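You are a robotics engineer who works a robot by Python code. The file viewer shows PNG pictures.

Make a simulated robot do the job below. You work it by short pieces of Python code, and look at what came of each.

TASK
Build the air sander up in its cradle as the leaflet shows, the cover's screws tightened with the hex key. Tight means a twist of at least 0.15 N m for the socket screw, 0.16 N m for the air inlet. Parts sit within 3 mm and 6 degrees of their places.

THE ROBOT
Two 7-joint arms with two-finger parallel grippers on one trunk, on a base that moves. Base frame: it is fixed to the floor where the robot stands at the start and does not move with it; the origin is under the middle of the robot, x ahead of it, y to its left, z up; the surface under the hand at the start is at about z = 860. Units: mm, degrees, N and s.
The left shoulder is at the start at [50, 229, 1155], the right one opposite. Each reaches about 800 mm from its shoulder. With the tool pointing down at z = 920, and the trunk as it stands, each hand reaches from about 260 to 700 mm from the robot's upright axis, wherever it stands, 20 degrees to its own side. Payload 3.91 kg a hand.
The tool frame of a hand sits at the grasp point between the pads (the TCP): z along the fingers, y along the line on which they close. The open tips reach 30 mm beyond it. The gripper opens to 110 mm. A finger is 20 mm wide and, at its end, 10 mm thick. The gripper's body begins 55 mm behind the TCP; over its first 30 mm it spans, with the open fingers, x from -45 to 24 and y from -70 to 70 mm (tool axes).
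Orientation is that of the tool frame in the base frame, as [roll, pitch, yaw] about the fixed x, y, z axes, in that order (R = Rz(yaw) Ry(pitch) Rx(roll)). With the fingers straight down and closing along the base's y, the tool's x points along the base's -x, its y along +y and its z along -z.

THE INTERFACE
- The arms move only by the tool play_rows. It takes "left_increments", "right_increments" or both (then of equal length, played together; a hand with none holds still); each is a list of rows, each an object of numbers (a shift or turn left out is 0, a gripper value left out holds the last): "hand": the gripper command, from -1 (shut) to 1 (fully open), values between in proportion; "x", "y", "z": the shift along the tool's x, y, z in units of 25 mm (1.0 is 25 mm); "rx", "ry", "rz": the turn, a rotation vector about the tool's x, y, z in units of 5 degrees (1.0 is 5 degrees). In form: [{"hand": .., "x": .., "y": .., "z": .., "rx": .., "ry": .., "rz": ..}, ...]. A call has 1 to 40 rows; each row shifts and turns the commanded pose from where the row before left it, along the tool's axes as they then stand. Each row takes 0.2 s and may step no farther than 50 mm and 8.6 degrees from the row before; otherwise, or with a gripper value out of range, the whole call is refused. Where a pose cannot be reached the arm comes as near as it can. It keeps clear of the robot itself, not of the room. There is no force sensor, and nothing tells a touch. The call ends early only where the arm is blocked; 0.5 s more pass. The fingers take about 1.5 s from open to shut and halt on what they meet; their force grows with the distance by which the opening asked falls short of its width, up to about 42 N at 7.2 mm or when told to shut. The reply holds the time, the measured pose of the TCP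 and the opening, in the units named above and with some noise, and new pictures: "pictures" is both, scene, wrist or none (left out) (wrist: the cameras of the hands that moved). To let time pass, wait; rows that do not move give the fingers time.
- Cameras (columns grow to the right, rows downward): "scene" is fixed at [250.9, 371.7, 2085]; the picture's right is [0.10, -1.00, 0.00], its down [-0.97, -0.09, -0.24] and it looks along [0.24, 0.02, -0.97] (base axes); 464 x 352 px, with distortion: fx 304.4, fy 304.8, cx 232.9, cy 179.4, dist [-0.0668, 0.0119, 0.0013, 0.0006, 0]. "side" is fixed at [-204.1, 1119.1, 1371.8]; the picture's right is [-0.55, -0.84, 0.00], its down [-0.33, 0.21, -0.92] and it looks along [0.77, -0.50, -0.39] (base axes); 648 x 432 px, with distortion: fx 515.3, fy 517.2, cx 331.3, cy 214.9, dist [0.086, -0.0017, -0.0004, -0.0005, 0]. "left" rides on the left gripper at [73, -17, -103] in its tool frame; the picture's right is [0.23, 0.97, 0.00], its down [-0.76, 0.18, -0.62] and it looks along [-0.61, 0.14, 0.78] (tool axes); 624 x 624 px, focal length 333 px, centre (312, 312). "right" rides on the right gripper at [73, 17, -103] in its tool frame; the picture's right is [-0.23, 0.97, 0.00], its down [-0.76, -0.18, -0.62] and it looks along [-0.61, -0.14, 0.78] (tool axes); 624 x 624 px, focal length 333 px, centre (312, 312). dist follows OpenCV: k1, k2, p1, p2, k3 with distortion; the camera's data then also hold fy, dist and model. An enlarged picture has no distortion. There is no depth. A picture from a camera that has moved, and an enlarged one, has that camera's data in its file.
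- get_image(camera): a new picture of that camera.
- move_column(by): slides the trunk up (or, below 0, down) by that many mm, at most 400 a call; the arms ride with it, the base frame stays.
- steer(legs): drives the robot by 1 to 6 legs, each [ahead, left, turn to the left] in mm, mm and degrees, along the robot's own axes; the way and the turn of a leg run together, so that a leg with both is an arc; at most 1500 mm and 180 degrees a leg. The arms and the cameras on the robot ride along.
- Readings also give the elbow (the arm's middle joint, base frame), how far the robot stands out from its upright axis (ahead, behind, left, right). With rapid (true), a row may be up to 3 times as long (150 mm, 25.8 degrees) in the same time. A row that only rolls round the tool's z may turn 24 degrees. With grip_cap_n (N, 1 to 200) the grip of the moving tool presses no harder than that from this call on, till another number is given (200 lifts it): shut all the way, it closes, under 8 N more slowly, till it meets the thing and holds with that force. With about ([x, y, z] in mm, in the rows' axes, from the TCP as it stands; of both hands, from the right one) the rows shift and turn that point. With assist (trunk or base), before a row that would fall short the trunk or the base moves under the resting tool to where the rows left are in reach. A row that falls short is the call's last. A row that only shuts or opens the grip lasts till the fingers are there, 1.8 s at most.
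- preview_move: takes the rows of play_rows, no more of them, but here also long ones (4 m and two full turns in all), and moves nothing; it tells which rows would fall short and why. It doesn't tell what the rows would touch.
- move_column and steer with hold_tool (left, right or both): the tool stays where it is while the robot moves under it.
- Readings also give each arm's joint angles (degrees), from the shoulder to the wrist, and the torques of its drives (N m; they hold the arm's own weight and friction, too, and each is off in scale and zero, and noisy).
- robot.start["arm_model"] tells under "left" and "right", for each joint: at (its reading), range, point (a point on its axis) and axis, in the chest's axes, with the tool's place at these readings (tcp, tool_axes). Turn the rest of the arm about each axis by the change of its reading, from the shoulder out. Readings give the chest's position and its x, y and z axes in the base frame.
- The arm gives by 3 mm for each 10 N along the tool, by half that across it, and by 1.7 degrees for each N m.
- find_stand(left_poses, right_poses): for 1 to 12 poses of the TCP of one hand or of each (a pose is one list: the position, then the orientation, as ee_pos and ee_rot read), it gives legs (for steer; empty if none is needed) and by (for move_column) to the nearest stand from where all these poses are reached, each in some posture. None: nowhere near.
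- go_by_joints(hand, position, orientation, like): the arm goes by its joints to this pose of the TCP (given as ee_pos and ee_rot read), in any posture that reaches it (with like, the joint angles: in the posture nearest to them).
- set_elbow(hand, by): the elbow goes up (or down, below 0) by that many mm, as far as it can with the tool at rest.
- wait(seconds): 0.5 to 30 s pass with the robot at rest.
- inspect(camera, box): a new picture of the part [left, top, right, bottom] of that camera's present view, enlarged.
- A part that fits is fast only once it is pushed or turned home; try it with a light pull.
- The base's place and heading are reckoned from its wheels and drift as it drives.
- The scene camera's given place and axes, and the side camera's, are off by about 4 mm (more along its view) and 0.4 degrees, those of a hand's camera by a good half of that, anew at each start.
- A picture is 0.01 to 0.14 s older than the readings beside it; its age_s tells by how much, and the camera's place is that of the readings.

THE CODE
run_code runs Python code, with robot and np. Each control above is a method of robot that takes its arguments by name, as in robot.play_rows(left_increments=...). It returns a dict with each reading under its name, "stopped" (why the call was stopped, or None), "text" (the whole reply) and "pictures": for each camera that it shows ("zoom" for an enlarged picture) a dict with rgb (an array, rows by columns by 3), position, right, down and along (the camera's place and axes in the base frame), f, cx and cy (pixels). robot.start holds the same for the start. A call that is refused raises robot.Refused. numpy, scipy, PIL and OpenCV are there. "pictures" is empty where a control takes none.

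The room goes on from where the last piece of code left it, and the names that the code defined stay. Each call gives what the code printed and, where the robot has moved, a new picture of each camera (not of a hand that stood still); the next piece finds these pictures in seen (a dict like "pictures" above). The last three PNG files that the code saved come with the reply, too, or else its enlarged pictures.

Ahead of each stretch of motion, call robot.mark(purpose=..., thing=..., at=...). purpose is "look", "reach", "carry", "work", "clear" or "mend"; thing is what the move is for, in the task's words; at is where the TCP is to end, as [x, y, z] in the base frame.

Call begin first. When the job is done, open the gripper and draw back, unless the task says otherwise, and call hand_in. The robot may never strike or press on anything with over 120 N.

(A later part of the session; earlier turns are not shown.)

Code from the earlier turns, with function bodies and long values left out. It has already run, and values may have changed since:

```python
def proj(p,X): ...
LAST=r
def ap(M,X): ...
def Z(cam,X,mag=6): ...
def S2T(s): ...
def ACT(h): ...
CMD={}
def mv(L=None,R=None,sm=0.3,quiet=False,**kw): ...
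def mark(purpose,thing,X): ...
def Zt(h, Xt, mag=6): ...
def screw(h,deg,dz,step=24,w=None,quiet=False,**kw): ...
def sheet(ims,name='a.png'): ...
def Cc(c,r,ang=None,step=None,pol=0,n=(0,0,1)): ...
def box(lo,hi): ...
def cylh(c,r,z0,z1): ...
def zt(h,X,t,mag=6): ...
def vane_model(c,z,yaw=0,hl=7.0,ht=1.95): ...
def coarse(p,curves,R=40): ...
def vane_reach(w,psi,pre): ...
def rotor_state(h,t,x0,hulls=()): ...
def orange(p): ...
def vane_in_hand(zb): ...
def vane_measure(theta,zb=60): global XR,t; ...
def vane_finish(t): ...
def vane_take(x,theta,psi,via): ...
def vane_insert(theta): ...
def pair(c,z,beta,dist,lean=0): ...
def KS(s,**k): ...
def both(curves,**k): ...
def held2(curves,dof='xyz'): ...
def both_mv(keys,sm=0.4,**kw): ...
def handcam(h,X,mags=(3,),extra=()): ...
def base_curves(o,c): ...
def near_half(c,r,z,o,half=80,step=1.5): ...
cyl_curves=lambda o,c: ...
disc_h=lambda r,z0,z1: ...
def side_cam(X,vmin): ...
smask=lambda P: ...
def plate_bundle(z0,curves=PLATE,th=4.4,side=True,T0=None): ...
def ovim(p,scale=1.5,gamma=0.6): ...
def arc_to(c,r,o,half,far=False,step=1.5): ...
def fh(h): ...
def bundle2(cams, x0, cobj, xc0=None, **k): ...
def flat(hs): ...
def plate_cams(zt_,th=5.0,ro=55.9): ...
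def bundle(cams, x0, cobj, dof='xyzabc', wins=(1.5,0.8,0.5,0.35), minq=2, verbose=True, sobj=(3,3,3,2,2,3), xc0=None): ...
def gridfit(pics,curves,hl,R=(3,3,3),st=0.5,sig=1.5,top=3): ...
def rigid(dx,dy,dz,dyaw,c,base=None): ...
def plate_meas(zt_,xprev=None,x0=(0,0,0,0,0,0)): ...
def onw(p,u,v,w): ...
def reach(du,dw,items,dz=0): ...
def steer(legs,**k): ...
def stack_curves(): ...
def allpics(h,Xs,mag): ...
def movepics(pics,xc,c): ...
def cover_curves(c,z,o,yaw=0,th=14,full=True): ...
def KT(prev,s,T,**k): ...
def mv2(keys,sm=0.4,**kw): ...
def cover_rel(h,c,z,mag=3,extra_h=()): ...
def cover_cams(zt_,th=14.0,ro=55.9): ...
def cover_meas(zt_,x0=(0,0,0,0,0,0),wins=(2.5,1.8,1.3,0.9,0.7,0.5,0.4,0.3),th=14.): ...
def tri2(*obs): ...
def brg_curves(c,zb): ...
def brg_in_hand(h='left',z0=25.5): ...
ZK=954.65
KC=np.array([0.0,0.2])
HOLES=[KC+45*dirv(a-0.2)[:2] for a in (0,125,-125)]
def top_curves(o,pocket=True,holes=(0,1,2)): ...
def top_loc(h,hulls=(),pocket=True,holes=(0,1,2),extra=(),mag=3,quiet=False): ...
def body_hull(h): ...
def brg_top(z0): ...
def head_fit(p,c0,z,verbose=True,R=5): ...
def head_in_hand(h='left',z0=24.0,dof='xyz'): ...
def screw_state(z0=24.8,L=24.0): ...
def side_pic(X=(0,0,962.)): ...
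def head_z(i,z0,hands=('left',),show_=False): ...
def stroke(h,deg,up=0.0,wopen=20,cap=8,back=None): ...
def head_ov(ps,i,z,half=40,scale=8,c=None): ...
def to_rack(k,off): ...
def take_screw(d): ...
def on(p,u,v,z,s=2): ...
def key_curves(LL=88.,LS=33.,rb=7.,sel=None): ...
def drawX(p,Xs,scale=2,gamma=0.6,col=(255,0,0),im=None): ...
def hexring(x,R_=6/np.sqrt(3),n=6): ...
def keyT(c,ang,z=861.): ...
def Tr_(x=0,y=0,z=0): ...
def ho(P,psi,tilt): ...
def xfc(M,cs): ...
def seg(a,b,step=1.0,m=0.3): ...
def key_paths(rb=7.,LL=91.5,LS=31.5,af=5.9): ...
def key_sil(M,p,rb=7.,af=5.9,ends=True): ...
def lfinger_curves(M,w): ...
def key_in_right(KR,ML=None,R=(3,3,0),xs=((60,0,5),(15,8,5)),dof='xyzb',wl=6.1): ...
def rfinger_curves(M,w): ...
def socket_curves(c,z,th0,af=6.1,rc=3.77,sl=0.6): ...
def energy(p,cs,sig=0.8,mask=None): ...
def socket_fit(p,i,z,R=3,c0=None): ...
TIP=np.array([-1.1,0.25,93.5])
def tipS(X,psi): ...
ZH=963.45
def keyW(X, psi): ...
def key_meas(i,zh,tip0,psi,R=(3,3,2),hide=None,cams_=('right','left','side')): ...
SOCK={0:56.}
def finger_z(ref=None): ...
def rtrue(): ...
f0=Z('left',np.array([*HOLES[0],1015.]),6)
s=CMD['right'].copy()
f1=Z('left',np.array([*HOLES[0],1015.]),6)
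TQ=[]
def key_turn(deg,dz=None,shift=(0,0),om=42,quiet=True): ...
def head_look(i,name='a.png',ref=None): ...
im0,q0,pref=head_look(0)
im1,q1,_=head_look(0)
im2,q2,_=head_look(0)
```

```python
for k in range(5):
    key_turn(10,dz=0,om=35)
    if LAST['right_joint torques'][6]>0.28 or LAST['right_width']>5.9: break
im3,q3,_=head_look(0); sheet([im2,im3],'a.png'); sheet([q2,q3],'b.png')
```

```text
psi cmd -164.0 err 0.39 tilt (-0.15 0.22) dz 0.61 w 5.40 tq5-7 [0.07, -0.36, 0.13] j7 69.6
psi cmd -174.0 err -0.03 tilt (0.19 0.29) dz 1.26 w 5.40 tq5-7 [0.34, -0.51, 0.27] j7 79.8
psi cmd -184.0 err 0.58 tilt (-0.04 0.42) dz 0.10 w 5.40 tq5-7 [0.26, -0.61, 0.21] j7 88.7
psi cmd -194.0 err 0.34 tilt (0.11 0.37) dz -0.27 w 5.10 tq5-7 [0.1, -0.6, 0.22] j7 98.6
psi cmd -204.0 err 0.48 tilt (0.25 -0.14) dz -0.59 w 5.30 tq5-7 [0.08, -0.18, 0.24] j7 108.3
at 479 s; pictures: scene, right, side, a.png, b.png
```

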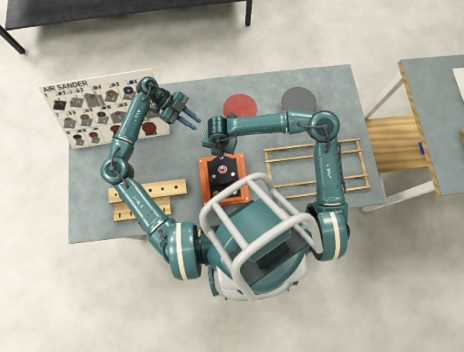

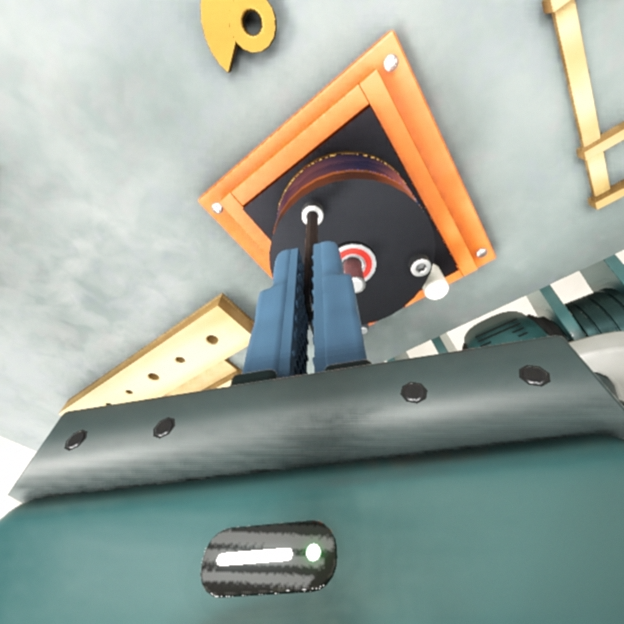

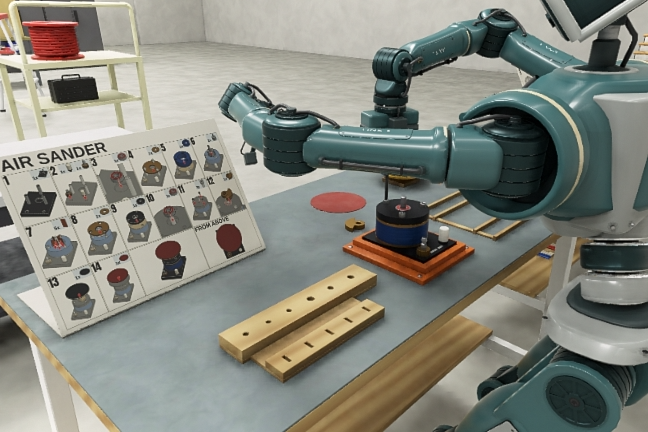

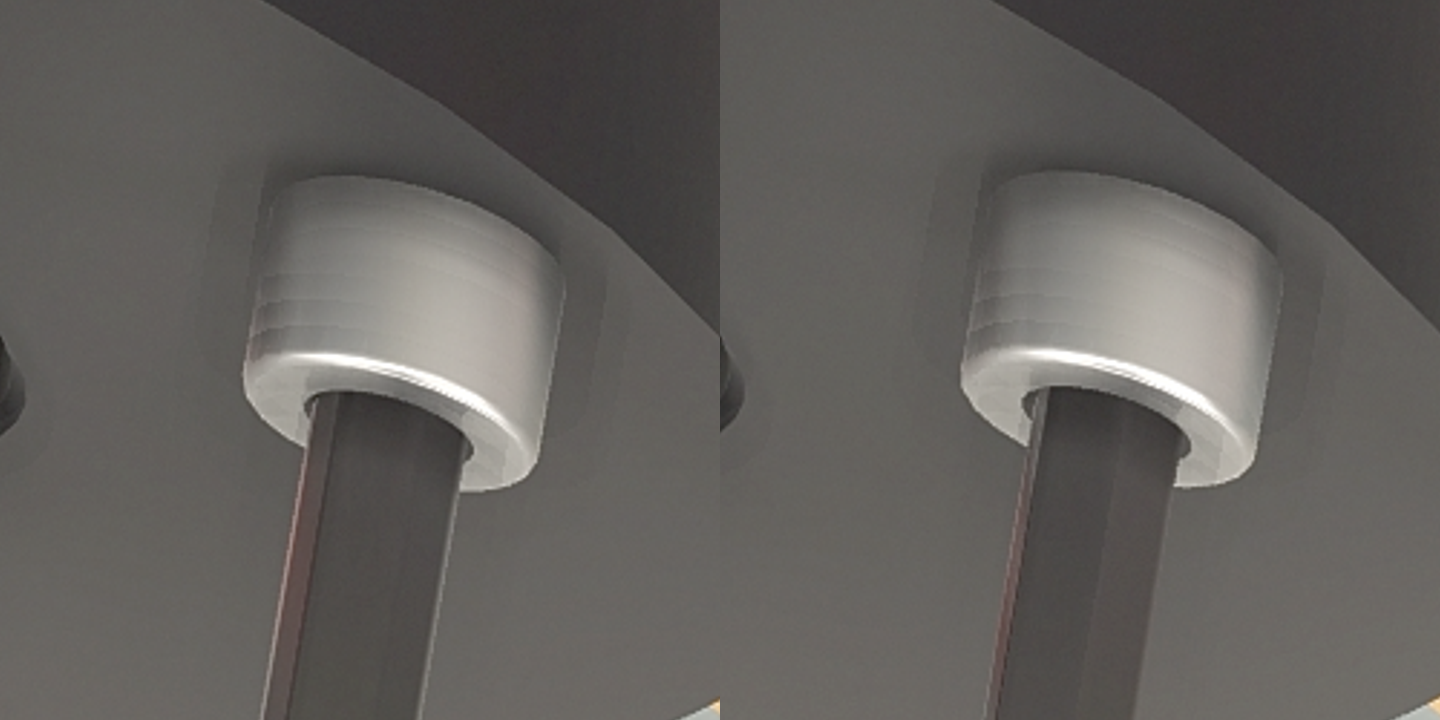

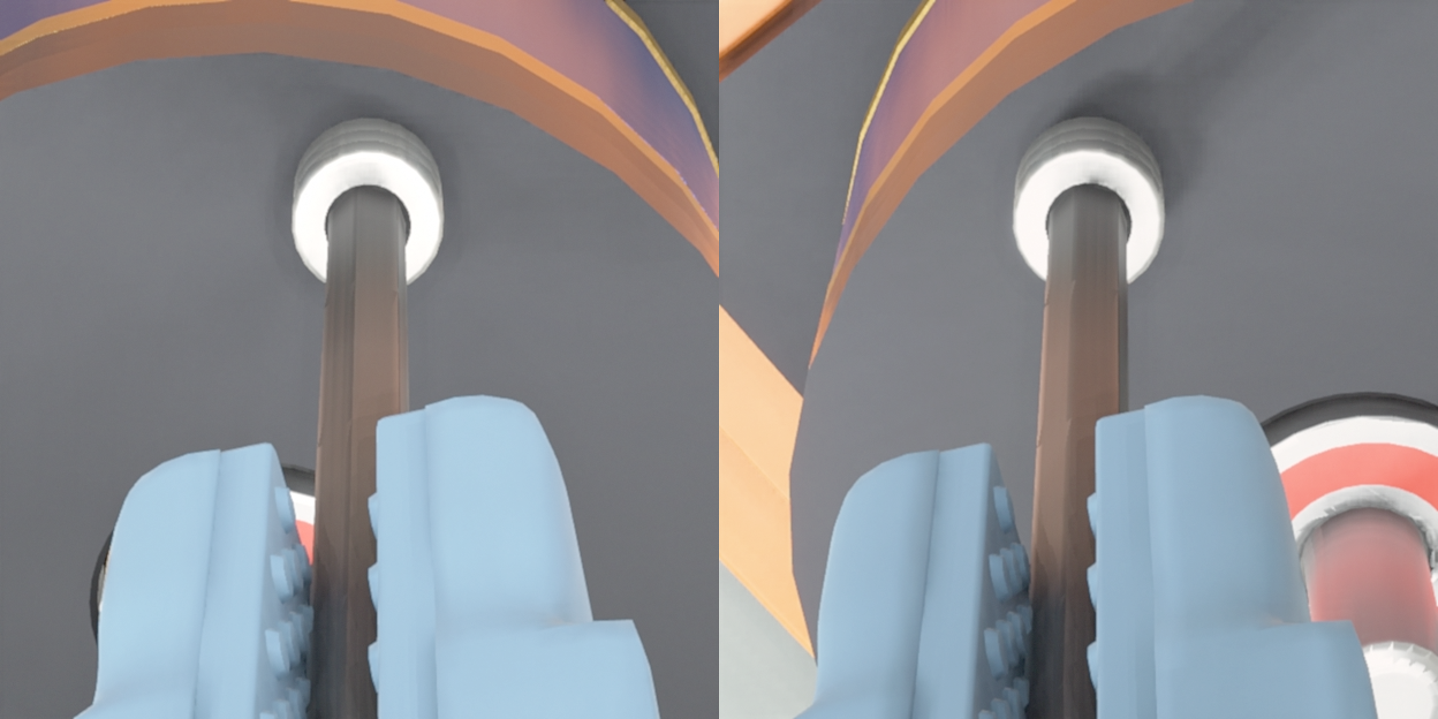

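```python
for k in range(5):
    key_turn(10,dz=-0.03,om=35)
    if LAST['right_joint torques'][6]>0.32 or LAST['right_width']>5.9: break
im4,q4,_=head_look(0); sheet([im3,im4],'a.png'); sheet([q3,q4],'b.png')
```

```text
psi cmd -214.0 err 0.34 tilt (0.16 0.13) dz 0.17 w 5.30 tq5-7 [0.26, -0.47, 0.21] j7 117.7
psi cmd -224.0 err 0.69 tilt (0.25 -0.23) dz 1.29 w 5.30 tq5-7 [0.07, -0.18, 0.28] j7 127.2
psi cmd -234.0 err 0.29 tilt (0.26 0.09) dz -0.09 w 5.30 tq5-7 [0.12, -1.06, 0.24] j7 136.8
psi cmd -244.0 err 0.31 tilt (0.46 0.07) dz 0.99 w 5.30 tq5-7 [0.77, -0.37, 0.3] j7 146.4
psi cmd -254.0 err 0.42 tilt (0.34 -0.10) dz 0.63 w 5.30 tq5-7 [0.33, -0.73, 0.31] j7 155.7
at 483 s; pictures: scene, right, side, a.png, b.png
```

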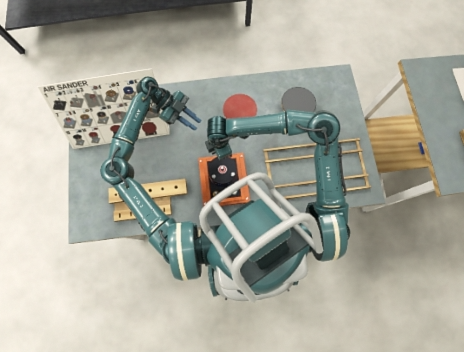

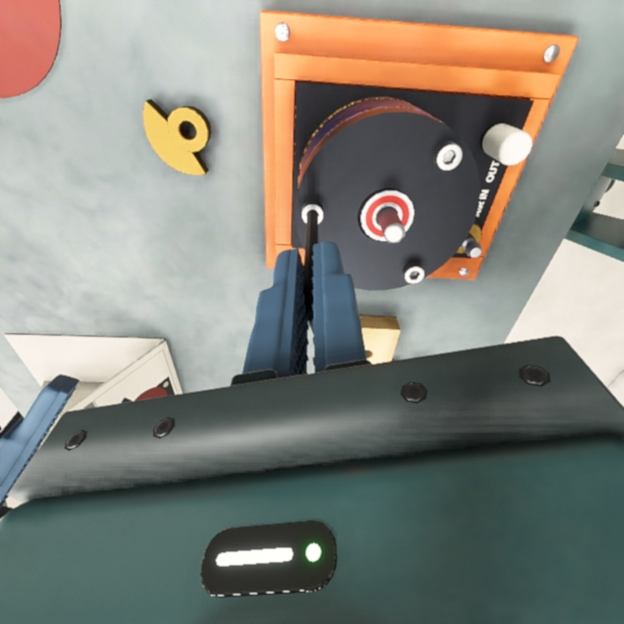

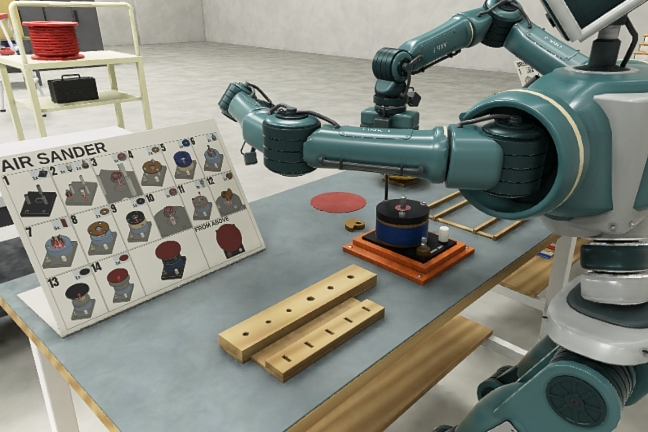

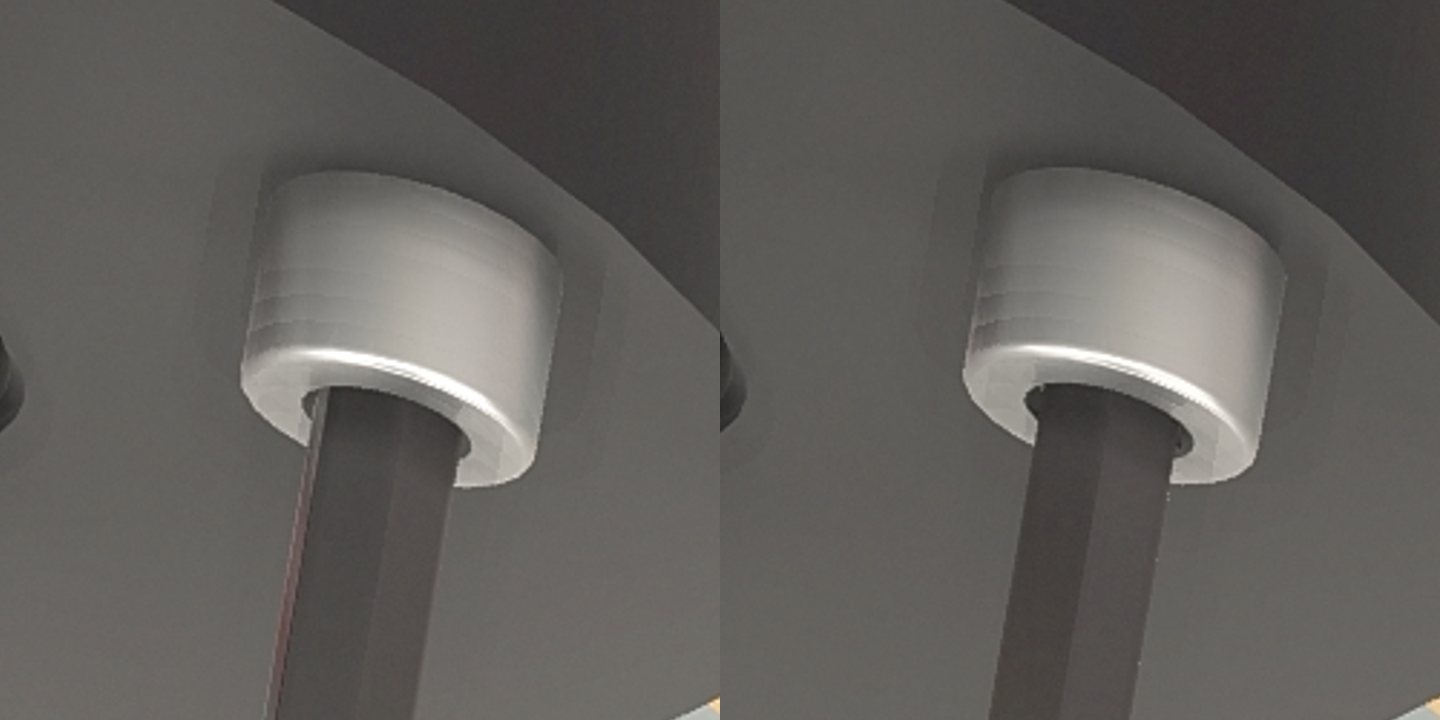

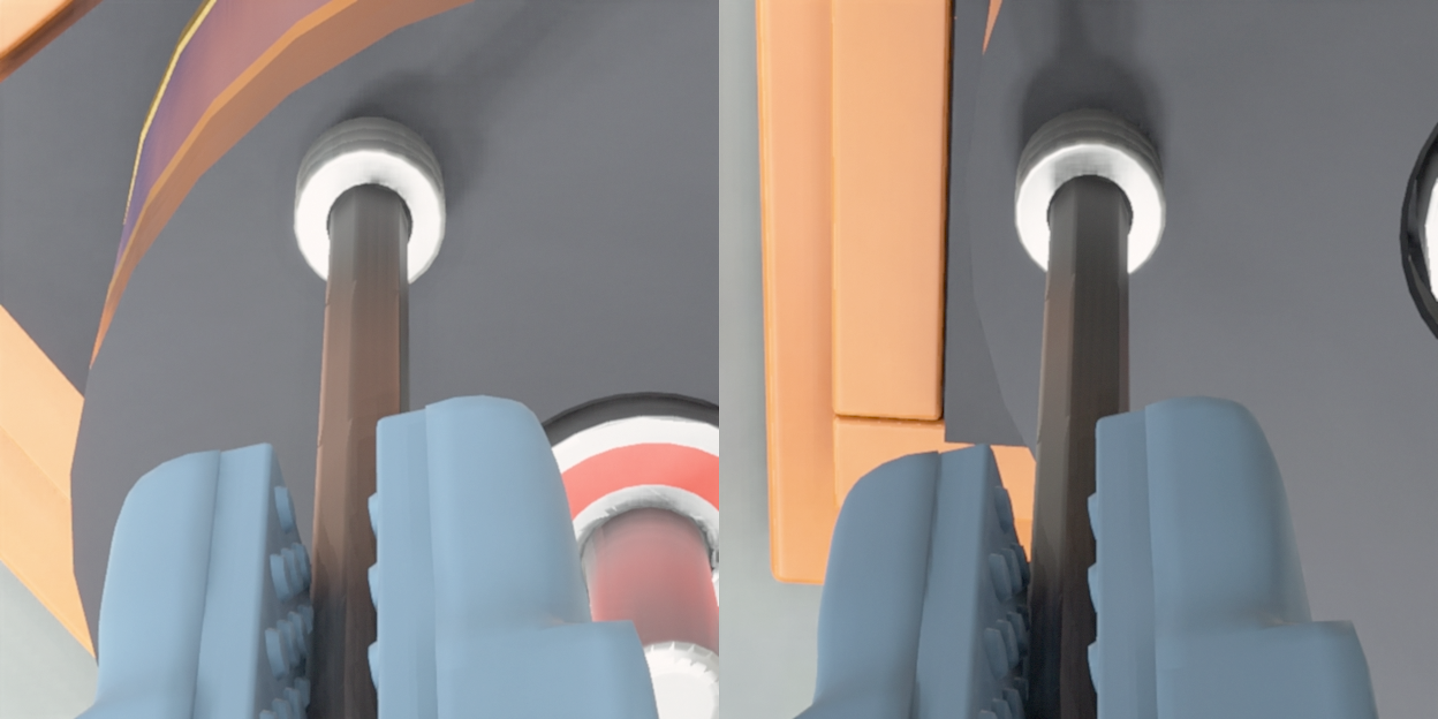

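```python
import inspect as _i
print(CMD); print(HOLES,SOCK,ZH,TIP)
p=robot.get_image(camera='side')
from PIL import Image
Image.fromarray(p['pictures']['side']['rgb']).save('s.png')
```

```text
{'left': array([ 168.869,   89.793, 1062.516,  235.   ,  -55.   ,    0.   ]), 'right': array([  47.303,   -1.316, 1050.271, -254.   ,    0.   ,    0.   ])}
[array([45.   ,  0.043]), array([-25.682,  37.152]), array([-25.939, -36.572])] {0: 56.0, 1: np.float64(17.0), 2: np.float64(15.0)} 963.45 [-1.1   0.25 93.5 ]
at 483 s; pictures: s.png
```

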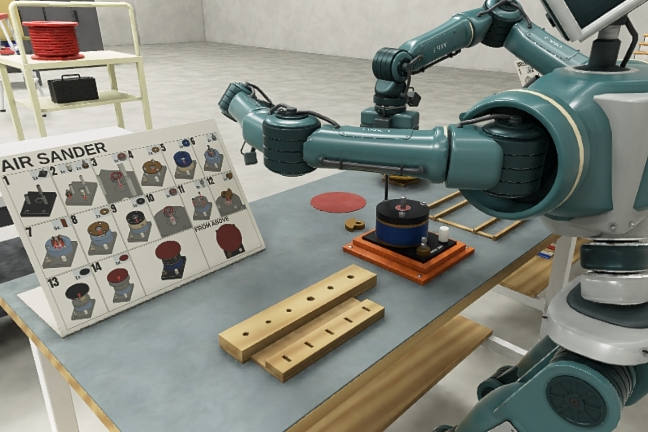

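```python
print(np.array(TQ).round(2))
a,b,p=head_look(0); sheet([a,b],'a.png')
print(ACT('right'),LAST['right_joint torques'],LAST['right_joint angles'])
```

```text
[[-114.      0.06    0.07]
 [-124.      0.19    0.1 ]
 [-134.      0.38    0.08]
 [-144.      0.35    0.12]
 [-154.      0.43    0.19]
 [-164.      0.39    0.13]
 [-174.     -0.03    0.27]
 [-184.      0.58    0.21]
 [-194.      0.34    0.22]
 [-204.      0.48    0.24]
 [-214.      0.34    0.21]
 [-224.      0.69    0.28]
 [-234.      0.29    0.24]
 [-244.      0.31    0.3 ]
 [-254.      0.42    0.31]]
[  46.648   -0.116 1050.897 -253.579    0.34    -0.095] [11.55, 1.98, 6.15, -3.14, 0.33, -0.73, 0.31] [120.2, 0.9, -106.9, 91.5, -59.4, 75.3, 155.7]
at 483 s; pictures: a.png
```

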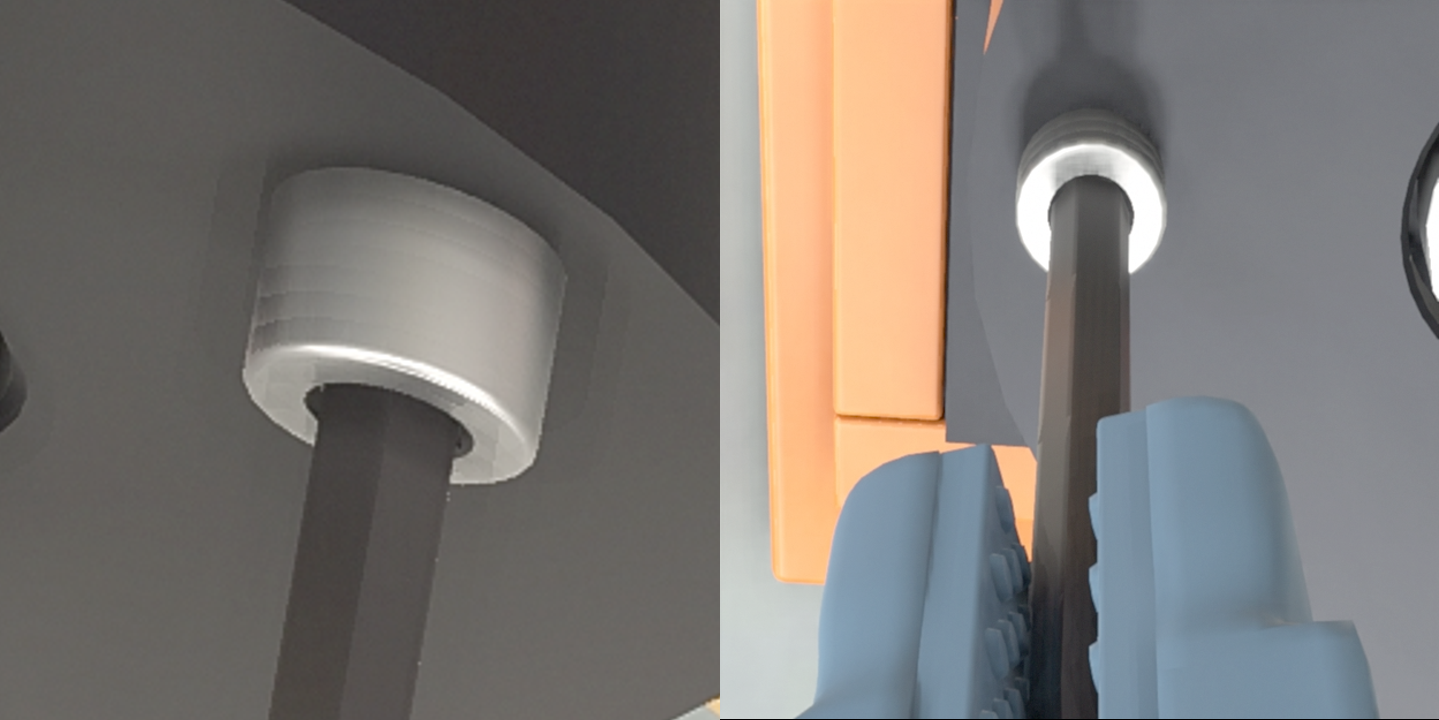

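```python
sheet([a],'a.png')
```

```text
at 483 s; pictures: a.png
```

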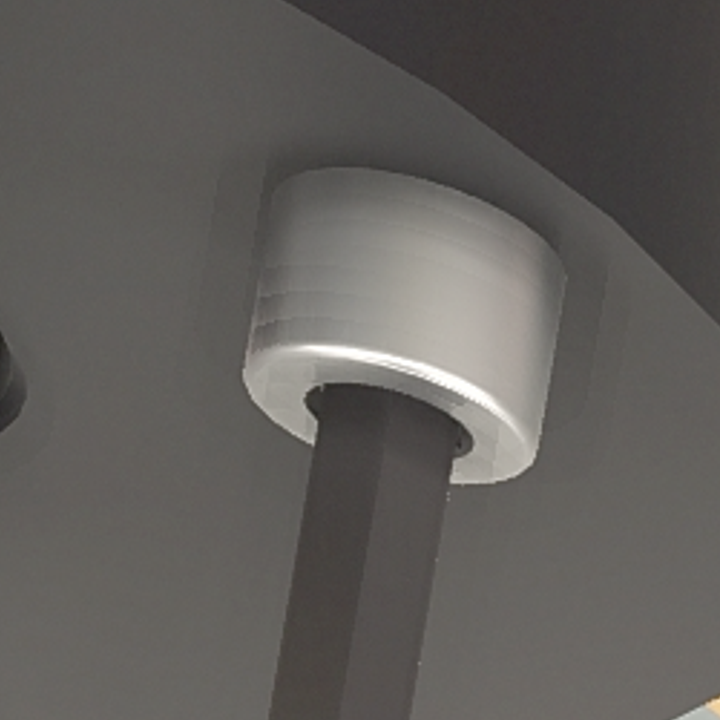

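```python
ax=ap(S2T(CMD['right']),TIP[None])[0]; print('tip cmd',ax, ax[:2]-HOLES[0])
off0=ax[:2]-HOLES[0]
mark('carry','hex key',tipS([*HOLES[1],ZH+4],77))
zt=ax[2]
mv2([(None,tipS(ax,-251.5),0.3,dict(hold=0.2)),(None,tipS(ax+[0,0,18],-251.5),0.9)],sm=0.2)
a,b,p=head_look(0); sheet([a,b],'a.png'); print(LAST['right_joint torques'])
```

```text
tip cmd [ 46.76   -0.327 956.771] [ 1.76 -0.37]
right t=484.9 act [  47.35    0.14 1070.11 -251.27    0.01   -0.1 ] err [ 0.01  1.43  1.84  0.23  0.01 -0.1 ] w 5.3
    q [121.2, 1.3, -105.1, 90.3, -58.2, 77.6, 152.6] tq [11.75, 2.8, 6.27, -3.33, 0.08, 0.13, 0.02] chest z 1157.5
[11.75, 2.8, 6.27, -3.33, 0.08, 0.13, 0.02]
at 485 s; pictures: scene, right, side, a.png
```

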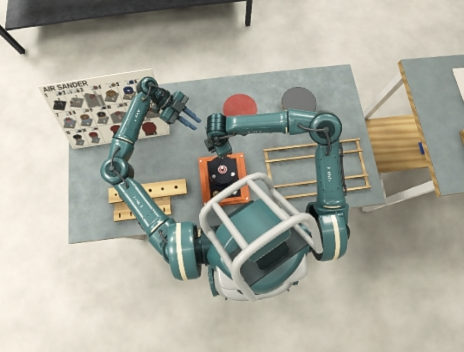

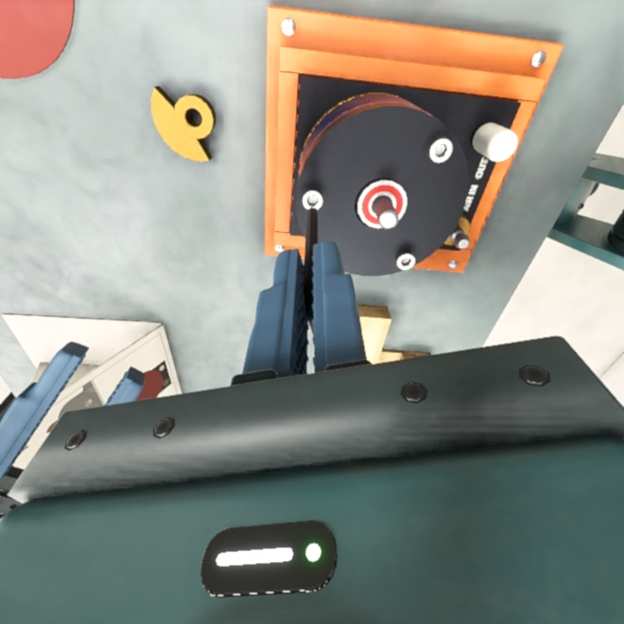

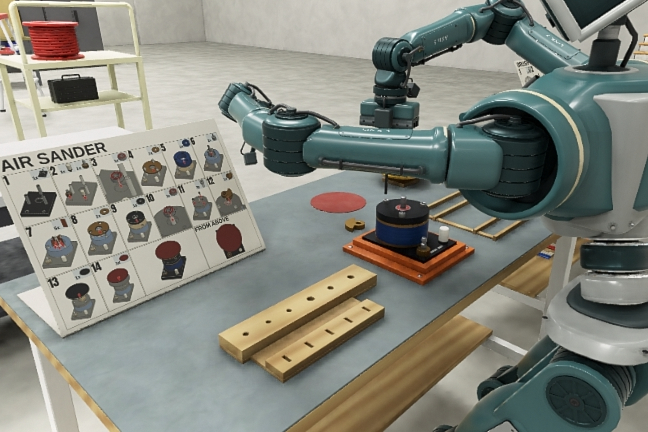

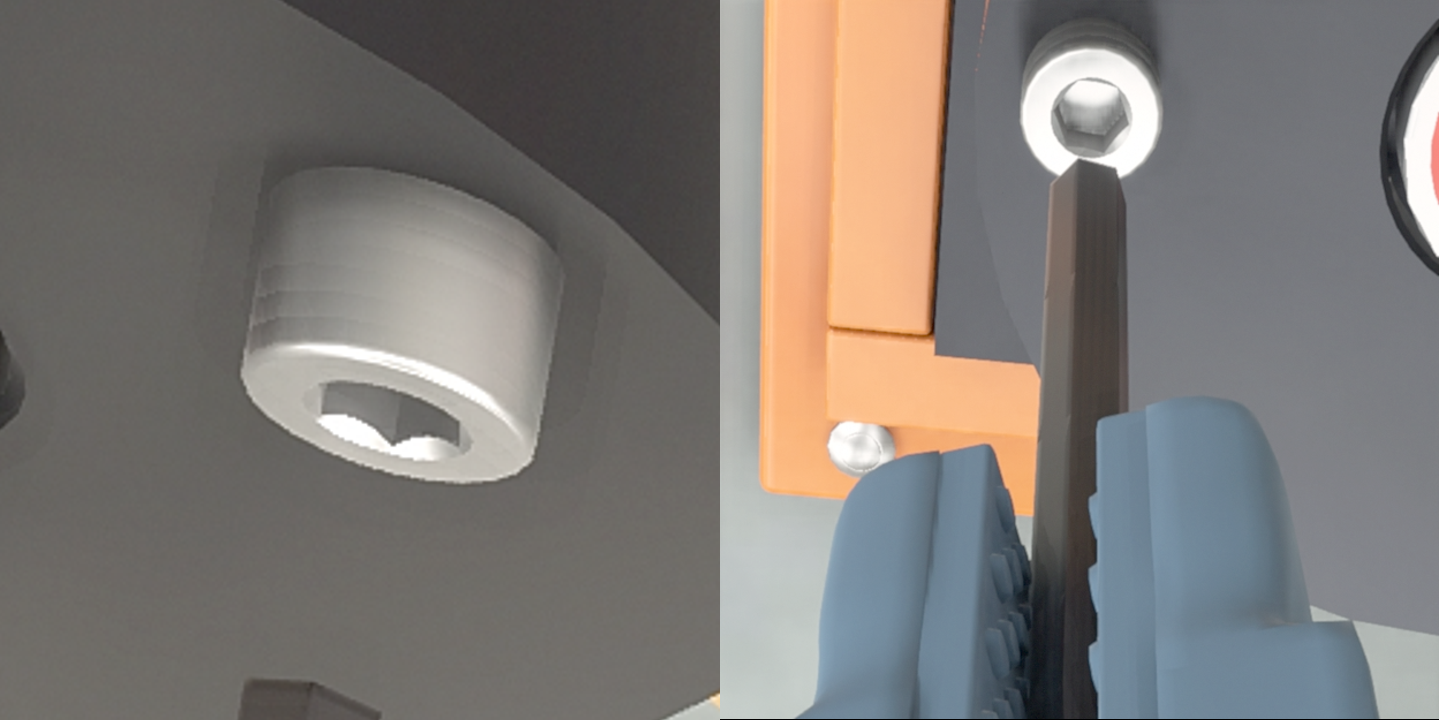

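```python
z1=zt+18
H1=HOLES[1]+np.array([0.8,-0.4])
mv2([(None,tipS([22,30,z1+3],-205),1.2),(None,tipS([*H1,z1+1],-155),1.3)],sm=0.4,quiet=True)
screw('right',-(77+155-12),0,quiet=True)
mv2([(None,tipS([*H1,ZH+2.5],77),0.9)],sm=0.3)
d,cams=key_meas(1,ZH,np.array([*HOLES[1],ZH+4]),77)
```

```text
right t=492.1 act [ -24.62   35.53 1060.72   77.33   -0.08   -0.06] err [ 0.27 -0.1   1.27  0.33 -0.08 -0.06] w 5.3
    q [98.0, -4.5, -79.5, 96.8, -80.9, 98.6, -154.6] tq [10.42, -0.32, 6.82, -1.05, 0.01, 0.04, 0.0] chest z 1157.2
grid [([1.0, -2.0, 0.0], 311)]
grid [([2.0, -0.5, 0.0], 478)]
grid [([0.0, 0.25, 0.25], 496)]
key grid [-0.5   0.25  1.  ]
cam 0 [ 1.14 -1.7  -0.07  0.    0.01  0.  ] S0:23(0.03/0.08) S1:56(-0.05/0.05) M0:34(-0.03/0.03) M1:44(0.02/0.03) M2:21(-0.03/0.05)
cam 1 [ 2.18 -0.43  0.14 -0.    0.    0.  ] S0:56(-0.00/0.02) S1:64(0.08/0.08) S2:16(-0.08/0.08) S3:16(0.10/0.10) S4:38(0.01/0.01) M0:40(0.03/0.03) M1:41(-0.02/0.02) M2:19(-0.02/0.03)
cam 2 [ 0.09  0.13 -0.15 -0.    0.   -0.  ] S0:51(-0.08/0.14) S1:88(0.03/0.07) S2:10(-0.09/0.13) S3:13(0.17/0.17) S4:34(-0.02/0.04) M0:38(0.18/0.18) M1:45(-0.04/0.04) M2:12(0.25/0.25)
obj [-0.58  0.3   1.09  0.11  0.26  0.  ] sd [0.07 0.07 0.09 0.14 0.12]
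tip - socket [-0.58  0.3   5.09]
at 492 s; pictures: scene, right, side, a.png
```

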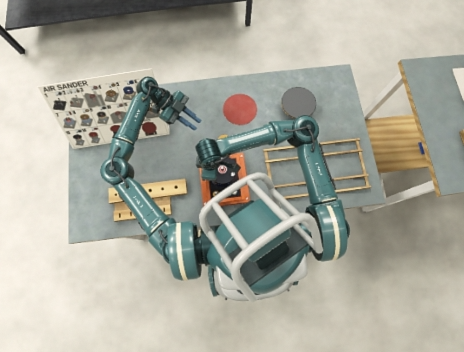

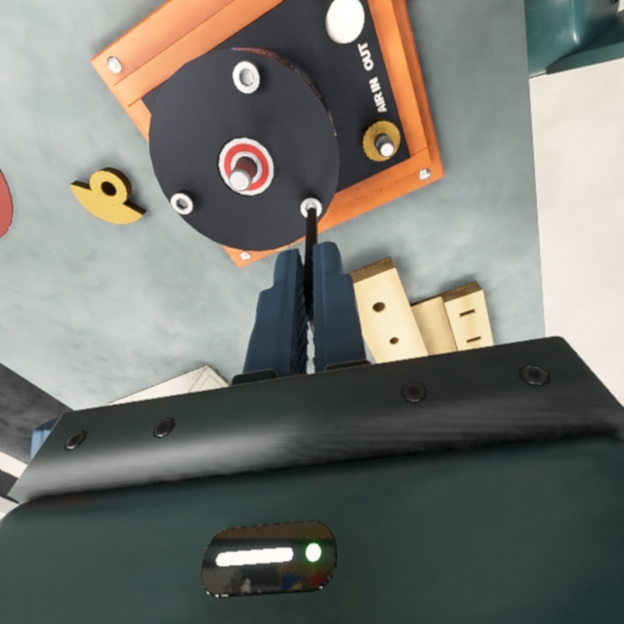

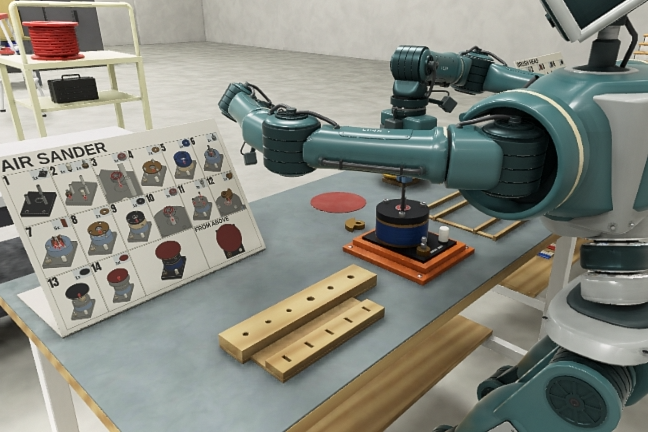

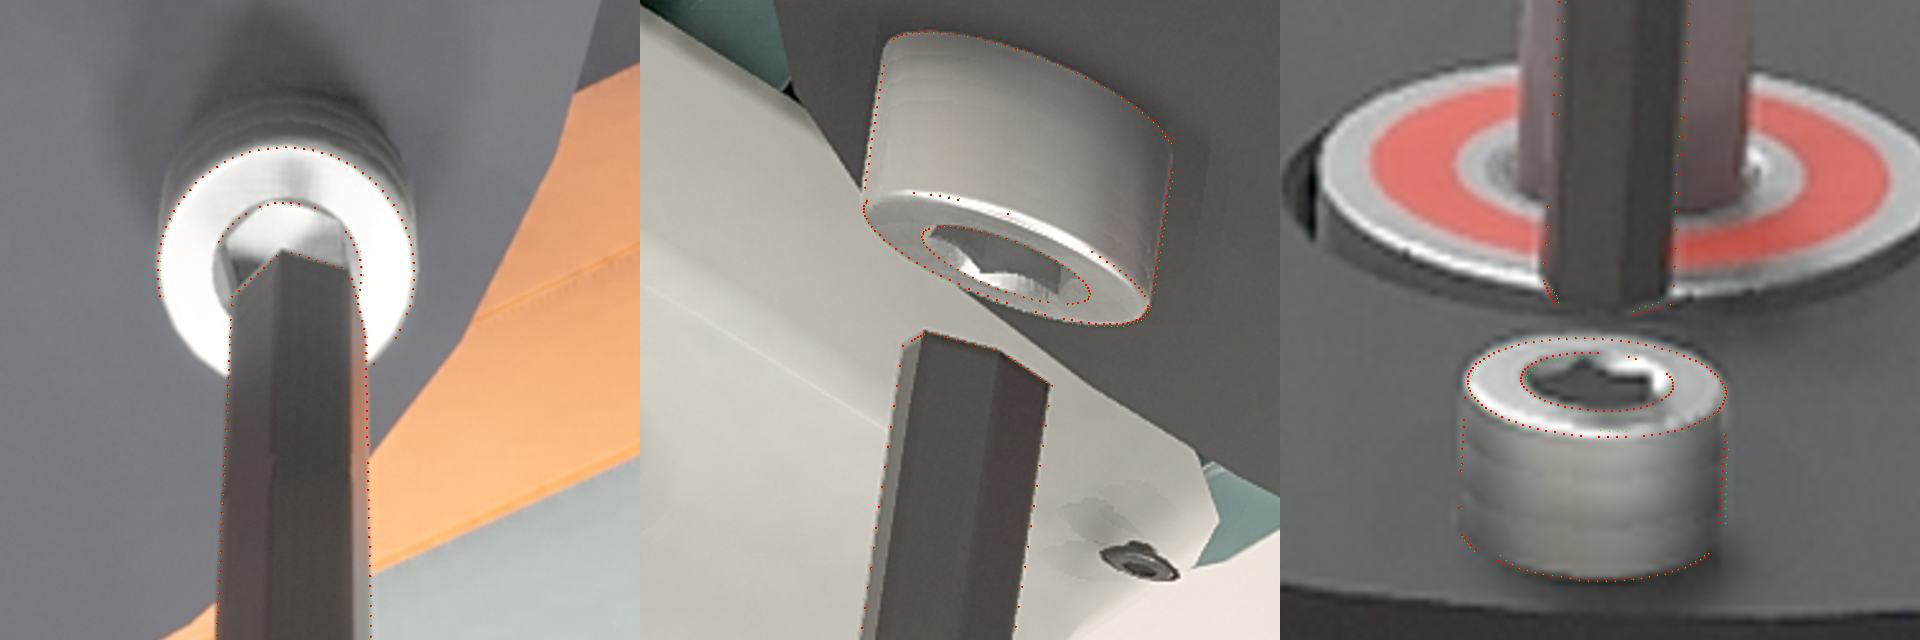

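```python
def tipcmd(): return ap(S2T(CMD['right']),TIP[None])[0]
mark('work','hex key in socket screw',tipS([*HOLES[1],ZH-4],77))
t0=tipcmd()
mv2([(None,tipS(t0+[0.58,-0.3,-2.5],77),0.5),(None,tipS(t0+[0.58,-0.3,-6.4],77),0.8)],sm=0.2)
d,cams=key_meas(1,ZH,np.array([*HOLES[1],ZH-0.5]),77,R=(2,2,1.5),hide=ZH+0.3)
```

```text
right t=493.8 act [ -24.98   35.18 1055.63   77.32   -0.07   -0.12] err [-0.67 -0.14  2.58  0.32 -0.07 -0.12] w 5.3
    q [97.5, -4.3, -80.0, 97.4, -81.3, 98.2, -154.2] tq [9.72, -0.14, 5.26, -0.37, -0.11, -0.1, 0.05] chest z 1157.3
grid [([2.0, -1.5, 0.0], 288)]
grid [([2.5, -0.25, 0.25], 459)]
grid [([0.0, 0.25, -0.25], 438)]
key grid [-1.75 -0.5   1.  ]
cam 0 [ 2.29 -1.2   0.    0.    0.    0.  ] S1:55(-0.04/0.05) M0:33(-0.04/0.04) M1:40(0.03/0.03)
cam 1 [ 1.98 -0.67  0.04  0.    0.    0.  ] S1:42(0.05/0.06) S2:16(-0.05/0.05) S3:15(0.15/0.15) S4:38(0.01/0.01) M0:42(0.02/0.02) M1:44(-0.03/0.03)
cam 2 [ 0.09  0.15 -0.19 -0.    0.   -0.  ] S1:58(0.03/0.10) S2:11(-0.06/0.11) S3:14(0.18/0.18) S4:35(-0.05/0.06) M0:33(0.08/0.08) M1:44(-0.03/0.04)
obj [-1.94 -0.52  1.    0.12  0.18  0.  ] sd [0.09 0.09 3.   0.14 0.14]
tip - socket [-1.94 -0.52  0.5 ]
at 494 s; pictures: scene, right, side, a.png
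```

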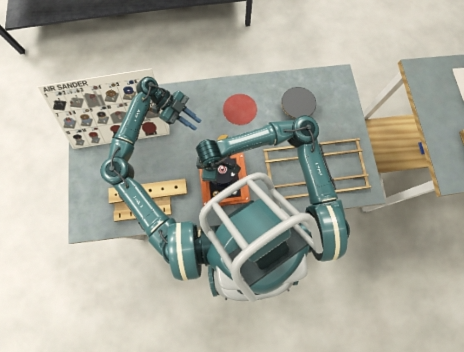

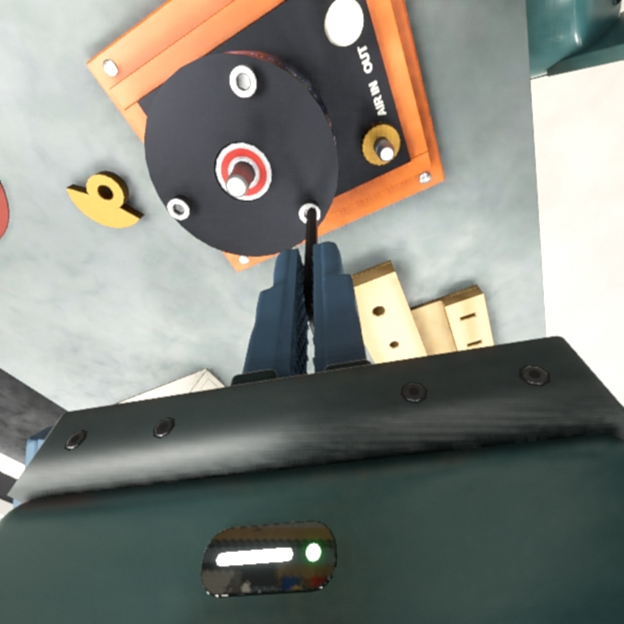

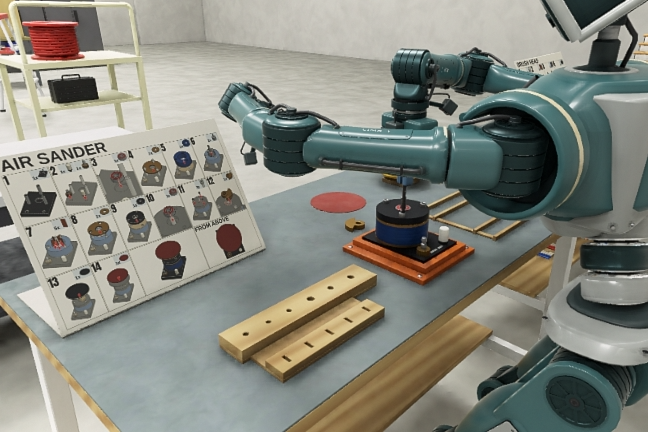

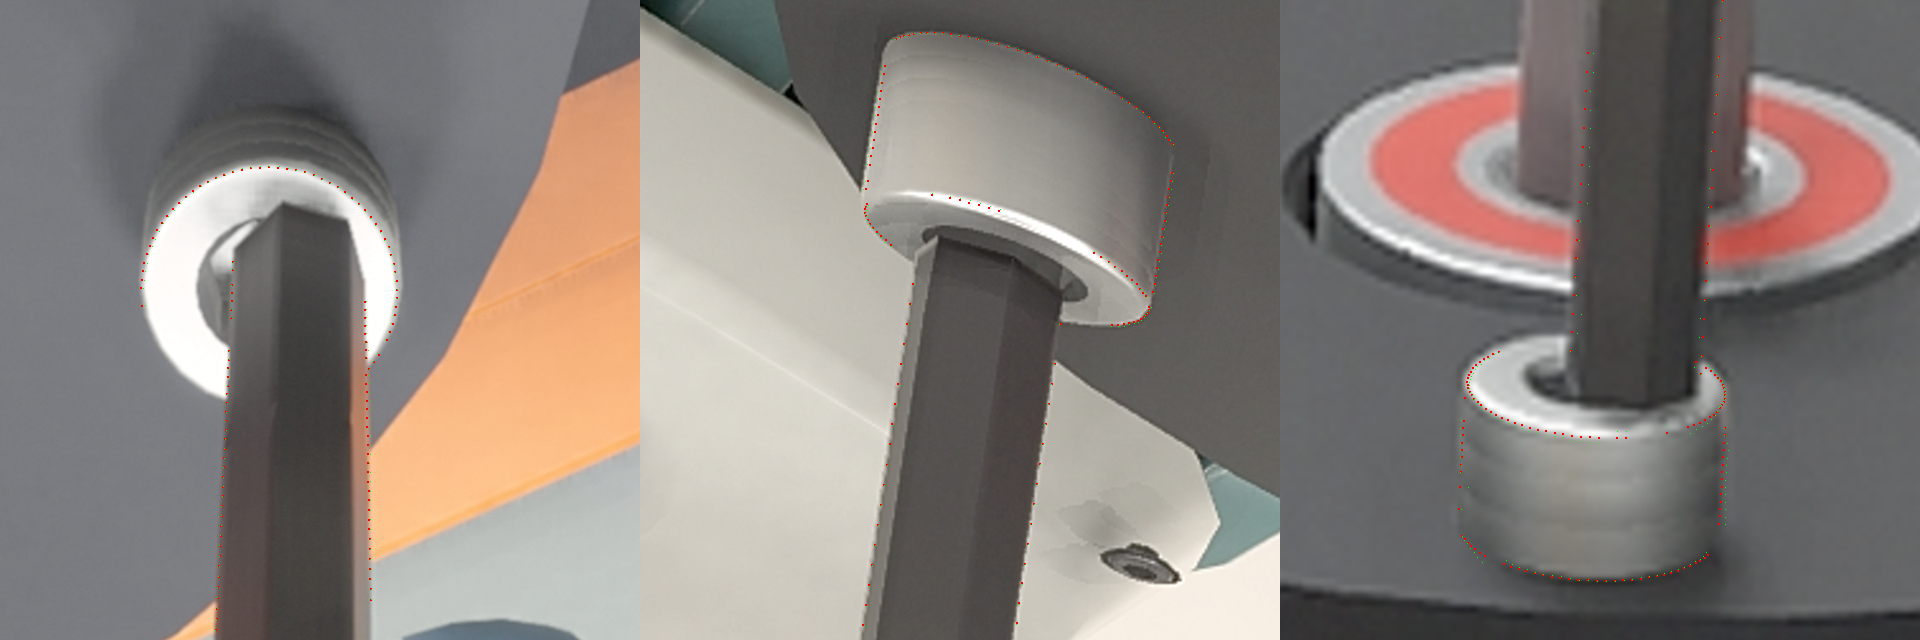

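```python
t0=tipcmd()
mv2([(None,tipS(t0+[2.2,0.6,0.2],77),0.9)],sm=0.2)
d,cams=key_meas(1,ZH,np.array([*HOLES[1],ZH-0.5]),77,R=(2,2,1.5),hide=ZH+0.3)
```

```text
right t=495.1 act [ -24.51   36.25 1056.59   77.36    0.19    0.24] err [-2.41  0.32  3.34  0.36  0.19  0.24] w 5.3
    q [97.5, -4.6, -80.1, 96.6, -81.2, 98.3, -154.8] tq [10.23, -0.52, 5.41, -0.98, -0.44, -0.24, 0.06] chest z 1157.2
grid [([1.0, -1.25, 0.0], 308)]
grid [([2.5, -0.25, 0.25], 457)]
grid [([0.0, 0.25, 0.25], 448)]
key grid [-0.5   0.75  1.  ]
cam 0 [ 1.2  -1.07 -0.01  0.01  0.01  0.  ] S0:3(-0.04/0.04) S1:60(-0.03/0.04) M0:33(-0.07/0.07) M1:41(0.05/0.05)
cam 1 [ 2.15 -0.43  0.09 -0.   -0.    0.  ] S1:47(0.06/0.06) S2:16(-0.08/0.08) S3:16(0.11/0.11) S4:38(0.00/0.01) M0:41(0.03/0.03) M1:44(-0.03/0.03)
cam 2 [ 0.08  0.14 -0.19 -0.    0.   -0.  ] S0:7(0.24/0.24) S1:62(0.00/0.08) S2:11(-0.09/0.13) S3:14(0.15/0.15) S4:34(-0.05/0.06) M0:35(0.16/0.16) M1:44(-0.02/0.04)
obj [-0.95  0.42  1.    0.03  0.41  0.  ] sd [0.09 0.09 3.   0.15 0.15]
tip - socket [-0.95  0.42  0.5 ]
at 495 s; pictures: scene, side, a.png
```

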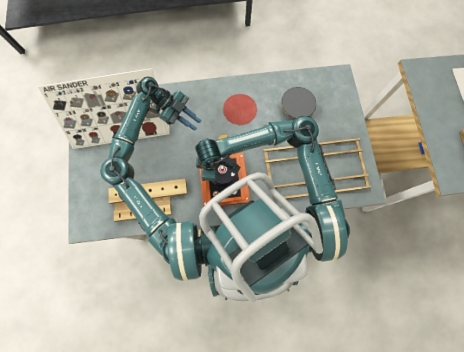

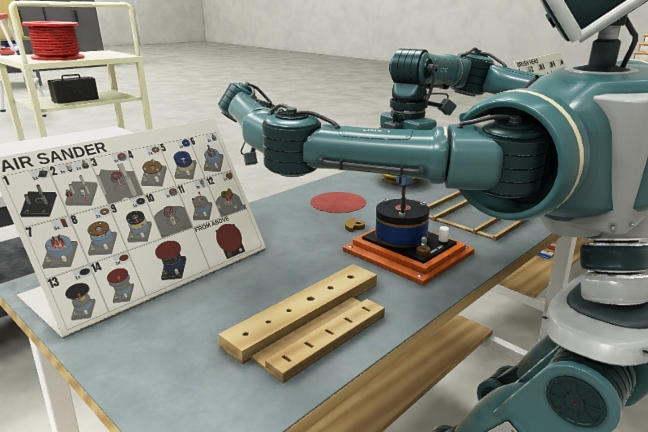

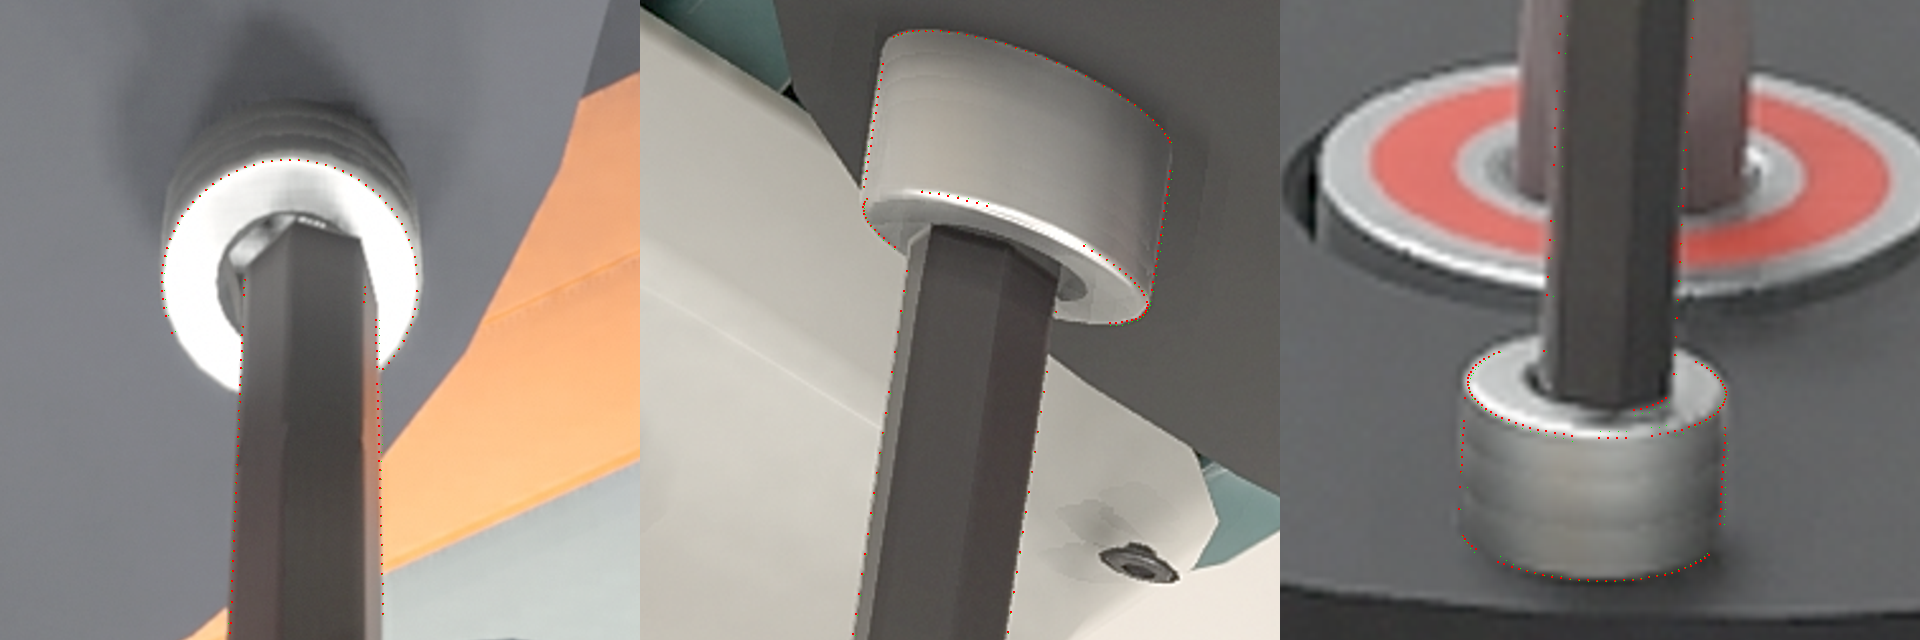

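```python
t0=tipcmd()
mv2([(None,tipS(t0+[0.95,-0.5,0.0],77),0.7)],sm=0.2)
d,cams=key_meas(1,ZH,np.array([*HOLES[1],ZH-0.5]),77,R=(2,2,1.5),hide=ZH+0.3)
```

```text
right t=496.2 act [ -23.04   35.82 1053.19   77.41    0.07    0.4 ] err [-1.88  0.4  -0.06  0.41  0.07  0.4 ] w 5.3
    q [97.1, -4.4, -80.4, 96.5, -81.4, 98.1, -155.1] tq [11.38, -0.06, 6.61, -1.67, -0.76, -0.23, 0.06] chest z 1157.2
grid [([1.25, -1.25, 0.0], 307)]
grid [([2.5, -0.25, 0.25], 452)]
grid [([0.0, 0.25, 0.25], 449)]
key grid [0.25 0.   0.5 ]
cam 0 [ 1.28 -0.94 -0.17  0.    0.01  0.  ] S0:11(0.04/0.05) S1:66(-0.06/0.07) M0:25(-0.09/0.09) M1:42(0.06/0.07)
cam 1 [ 2.29 -0.45  0.18  0.    0.    0.  ] S1:43(0.04/0.05) S2:16(-0.07/0.07) S3:16(0.10/0.10) S4:38(0.00/0.01) M0:42(0.04/0.04) M1:44(-0.03/0.03)
cam 2 [ 0.08  0.15 -0.2  -0.    0.   -0.  ] S0:10(0.08/0.08) S1:61(0.01/0.07) S2:11(-0.06/0.15) S3:13(0.17/0.17) S4:36(-0.04/0.05) M0:29(0.13/0.13) M1:44(-0.02/0.05)
obj [0.24 0.09 0.5  0.09 0.54 0.  ] sd [0.1  0.09 3.   0.16 0.16]
tip - socket [ 0.24  0.09 -0.  ]
at 496 s; pictures: scene, right, side, a.png
```

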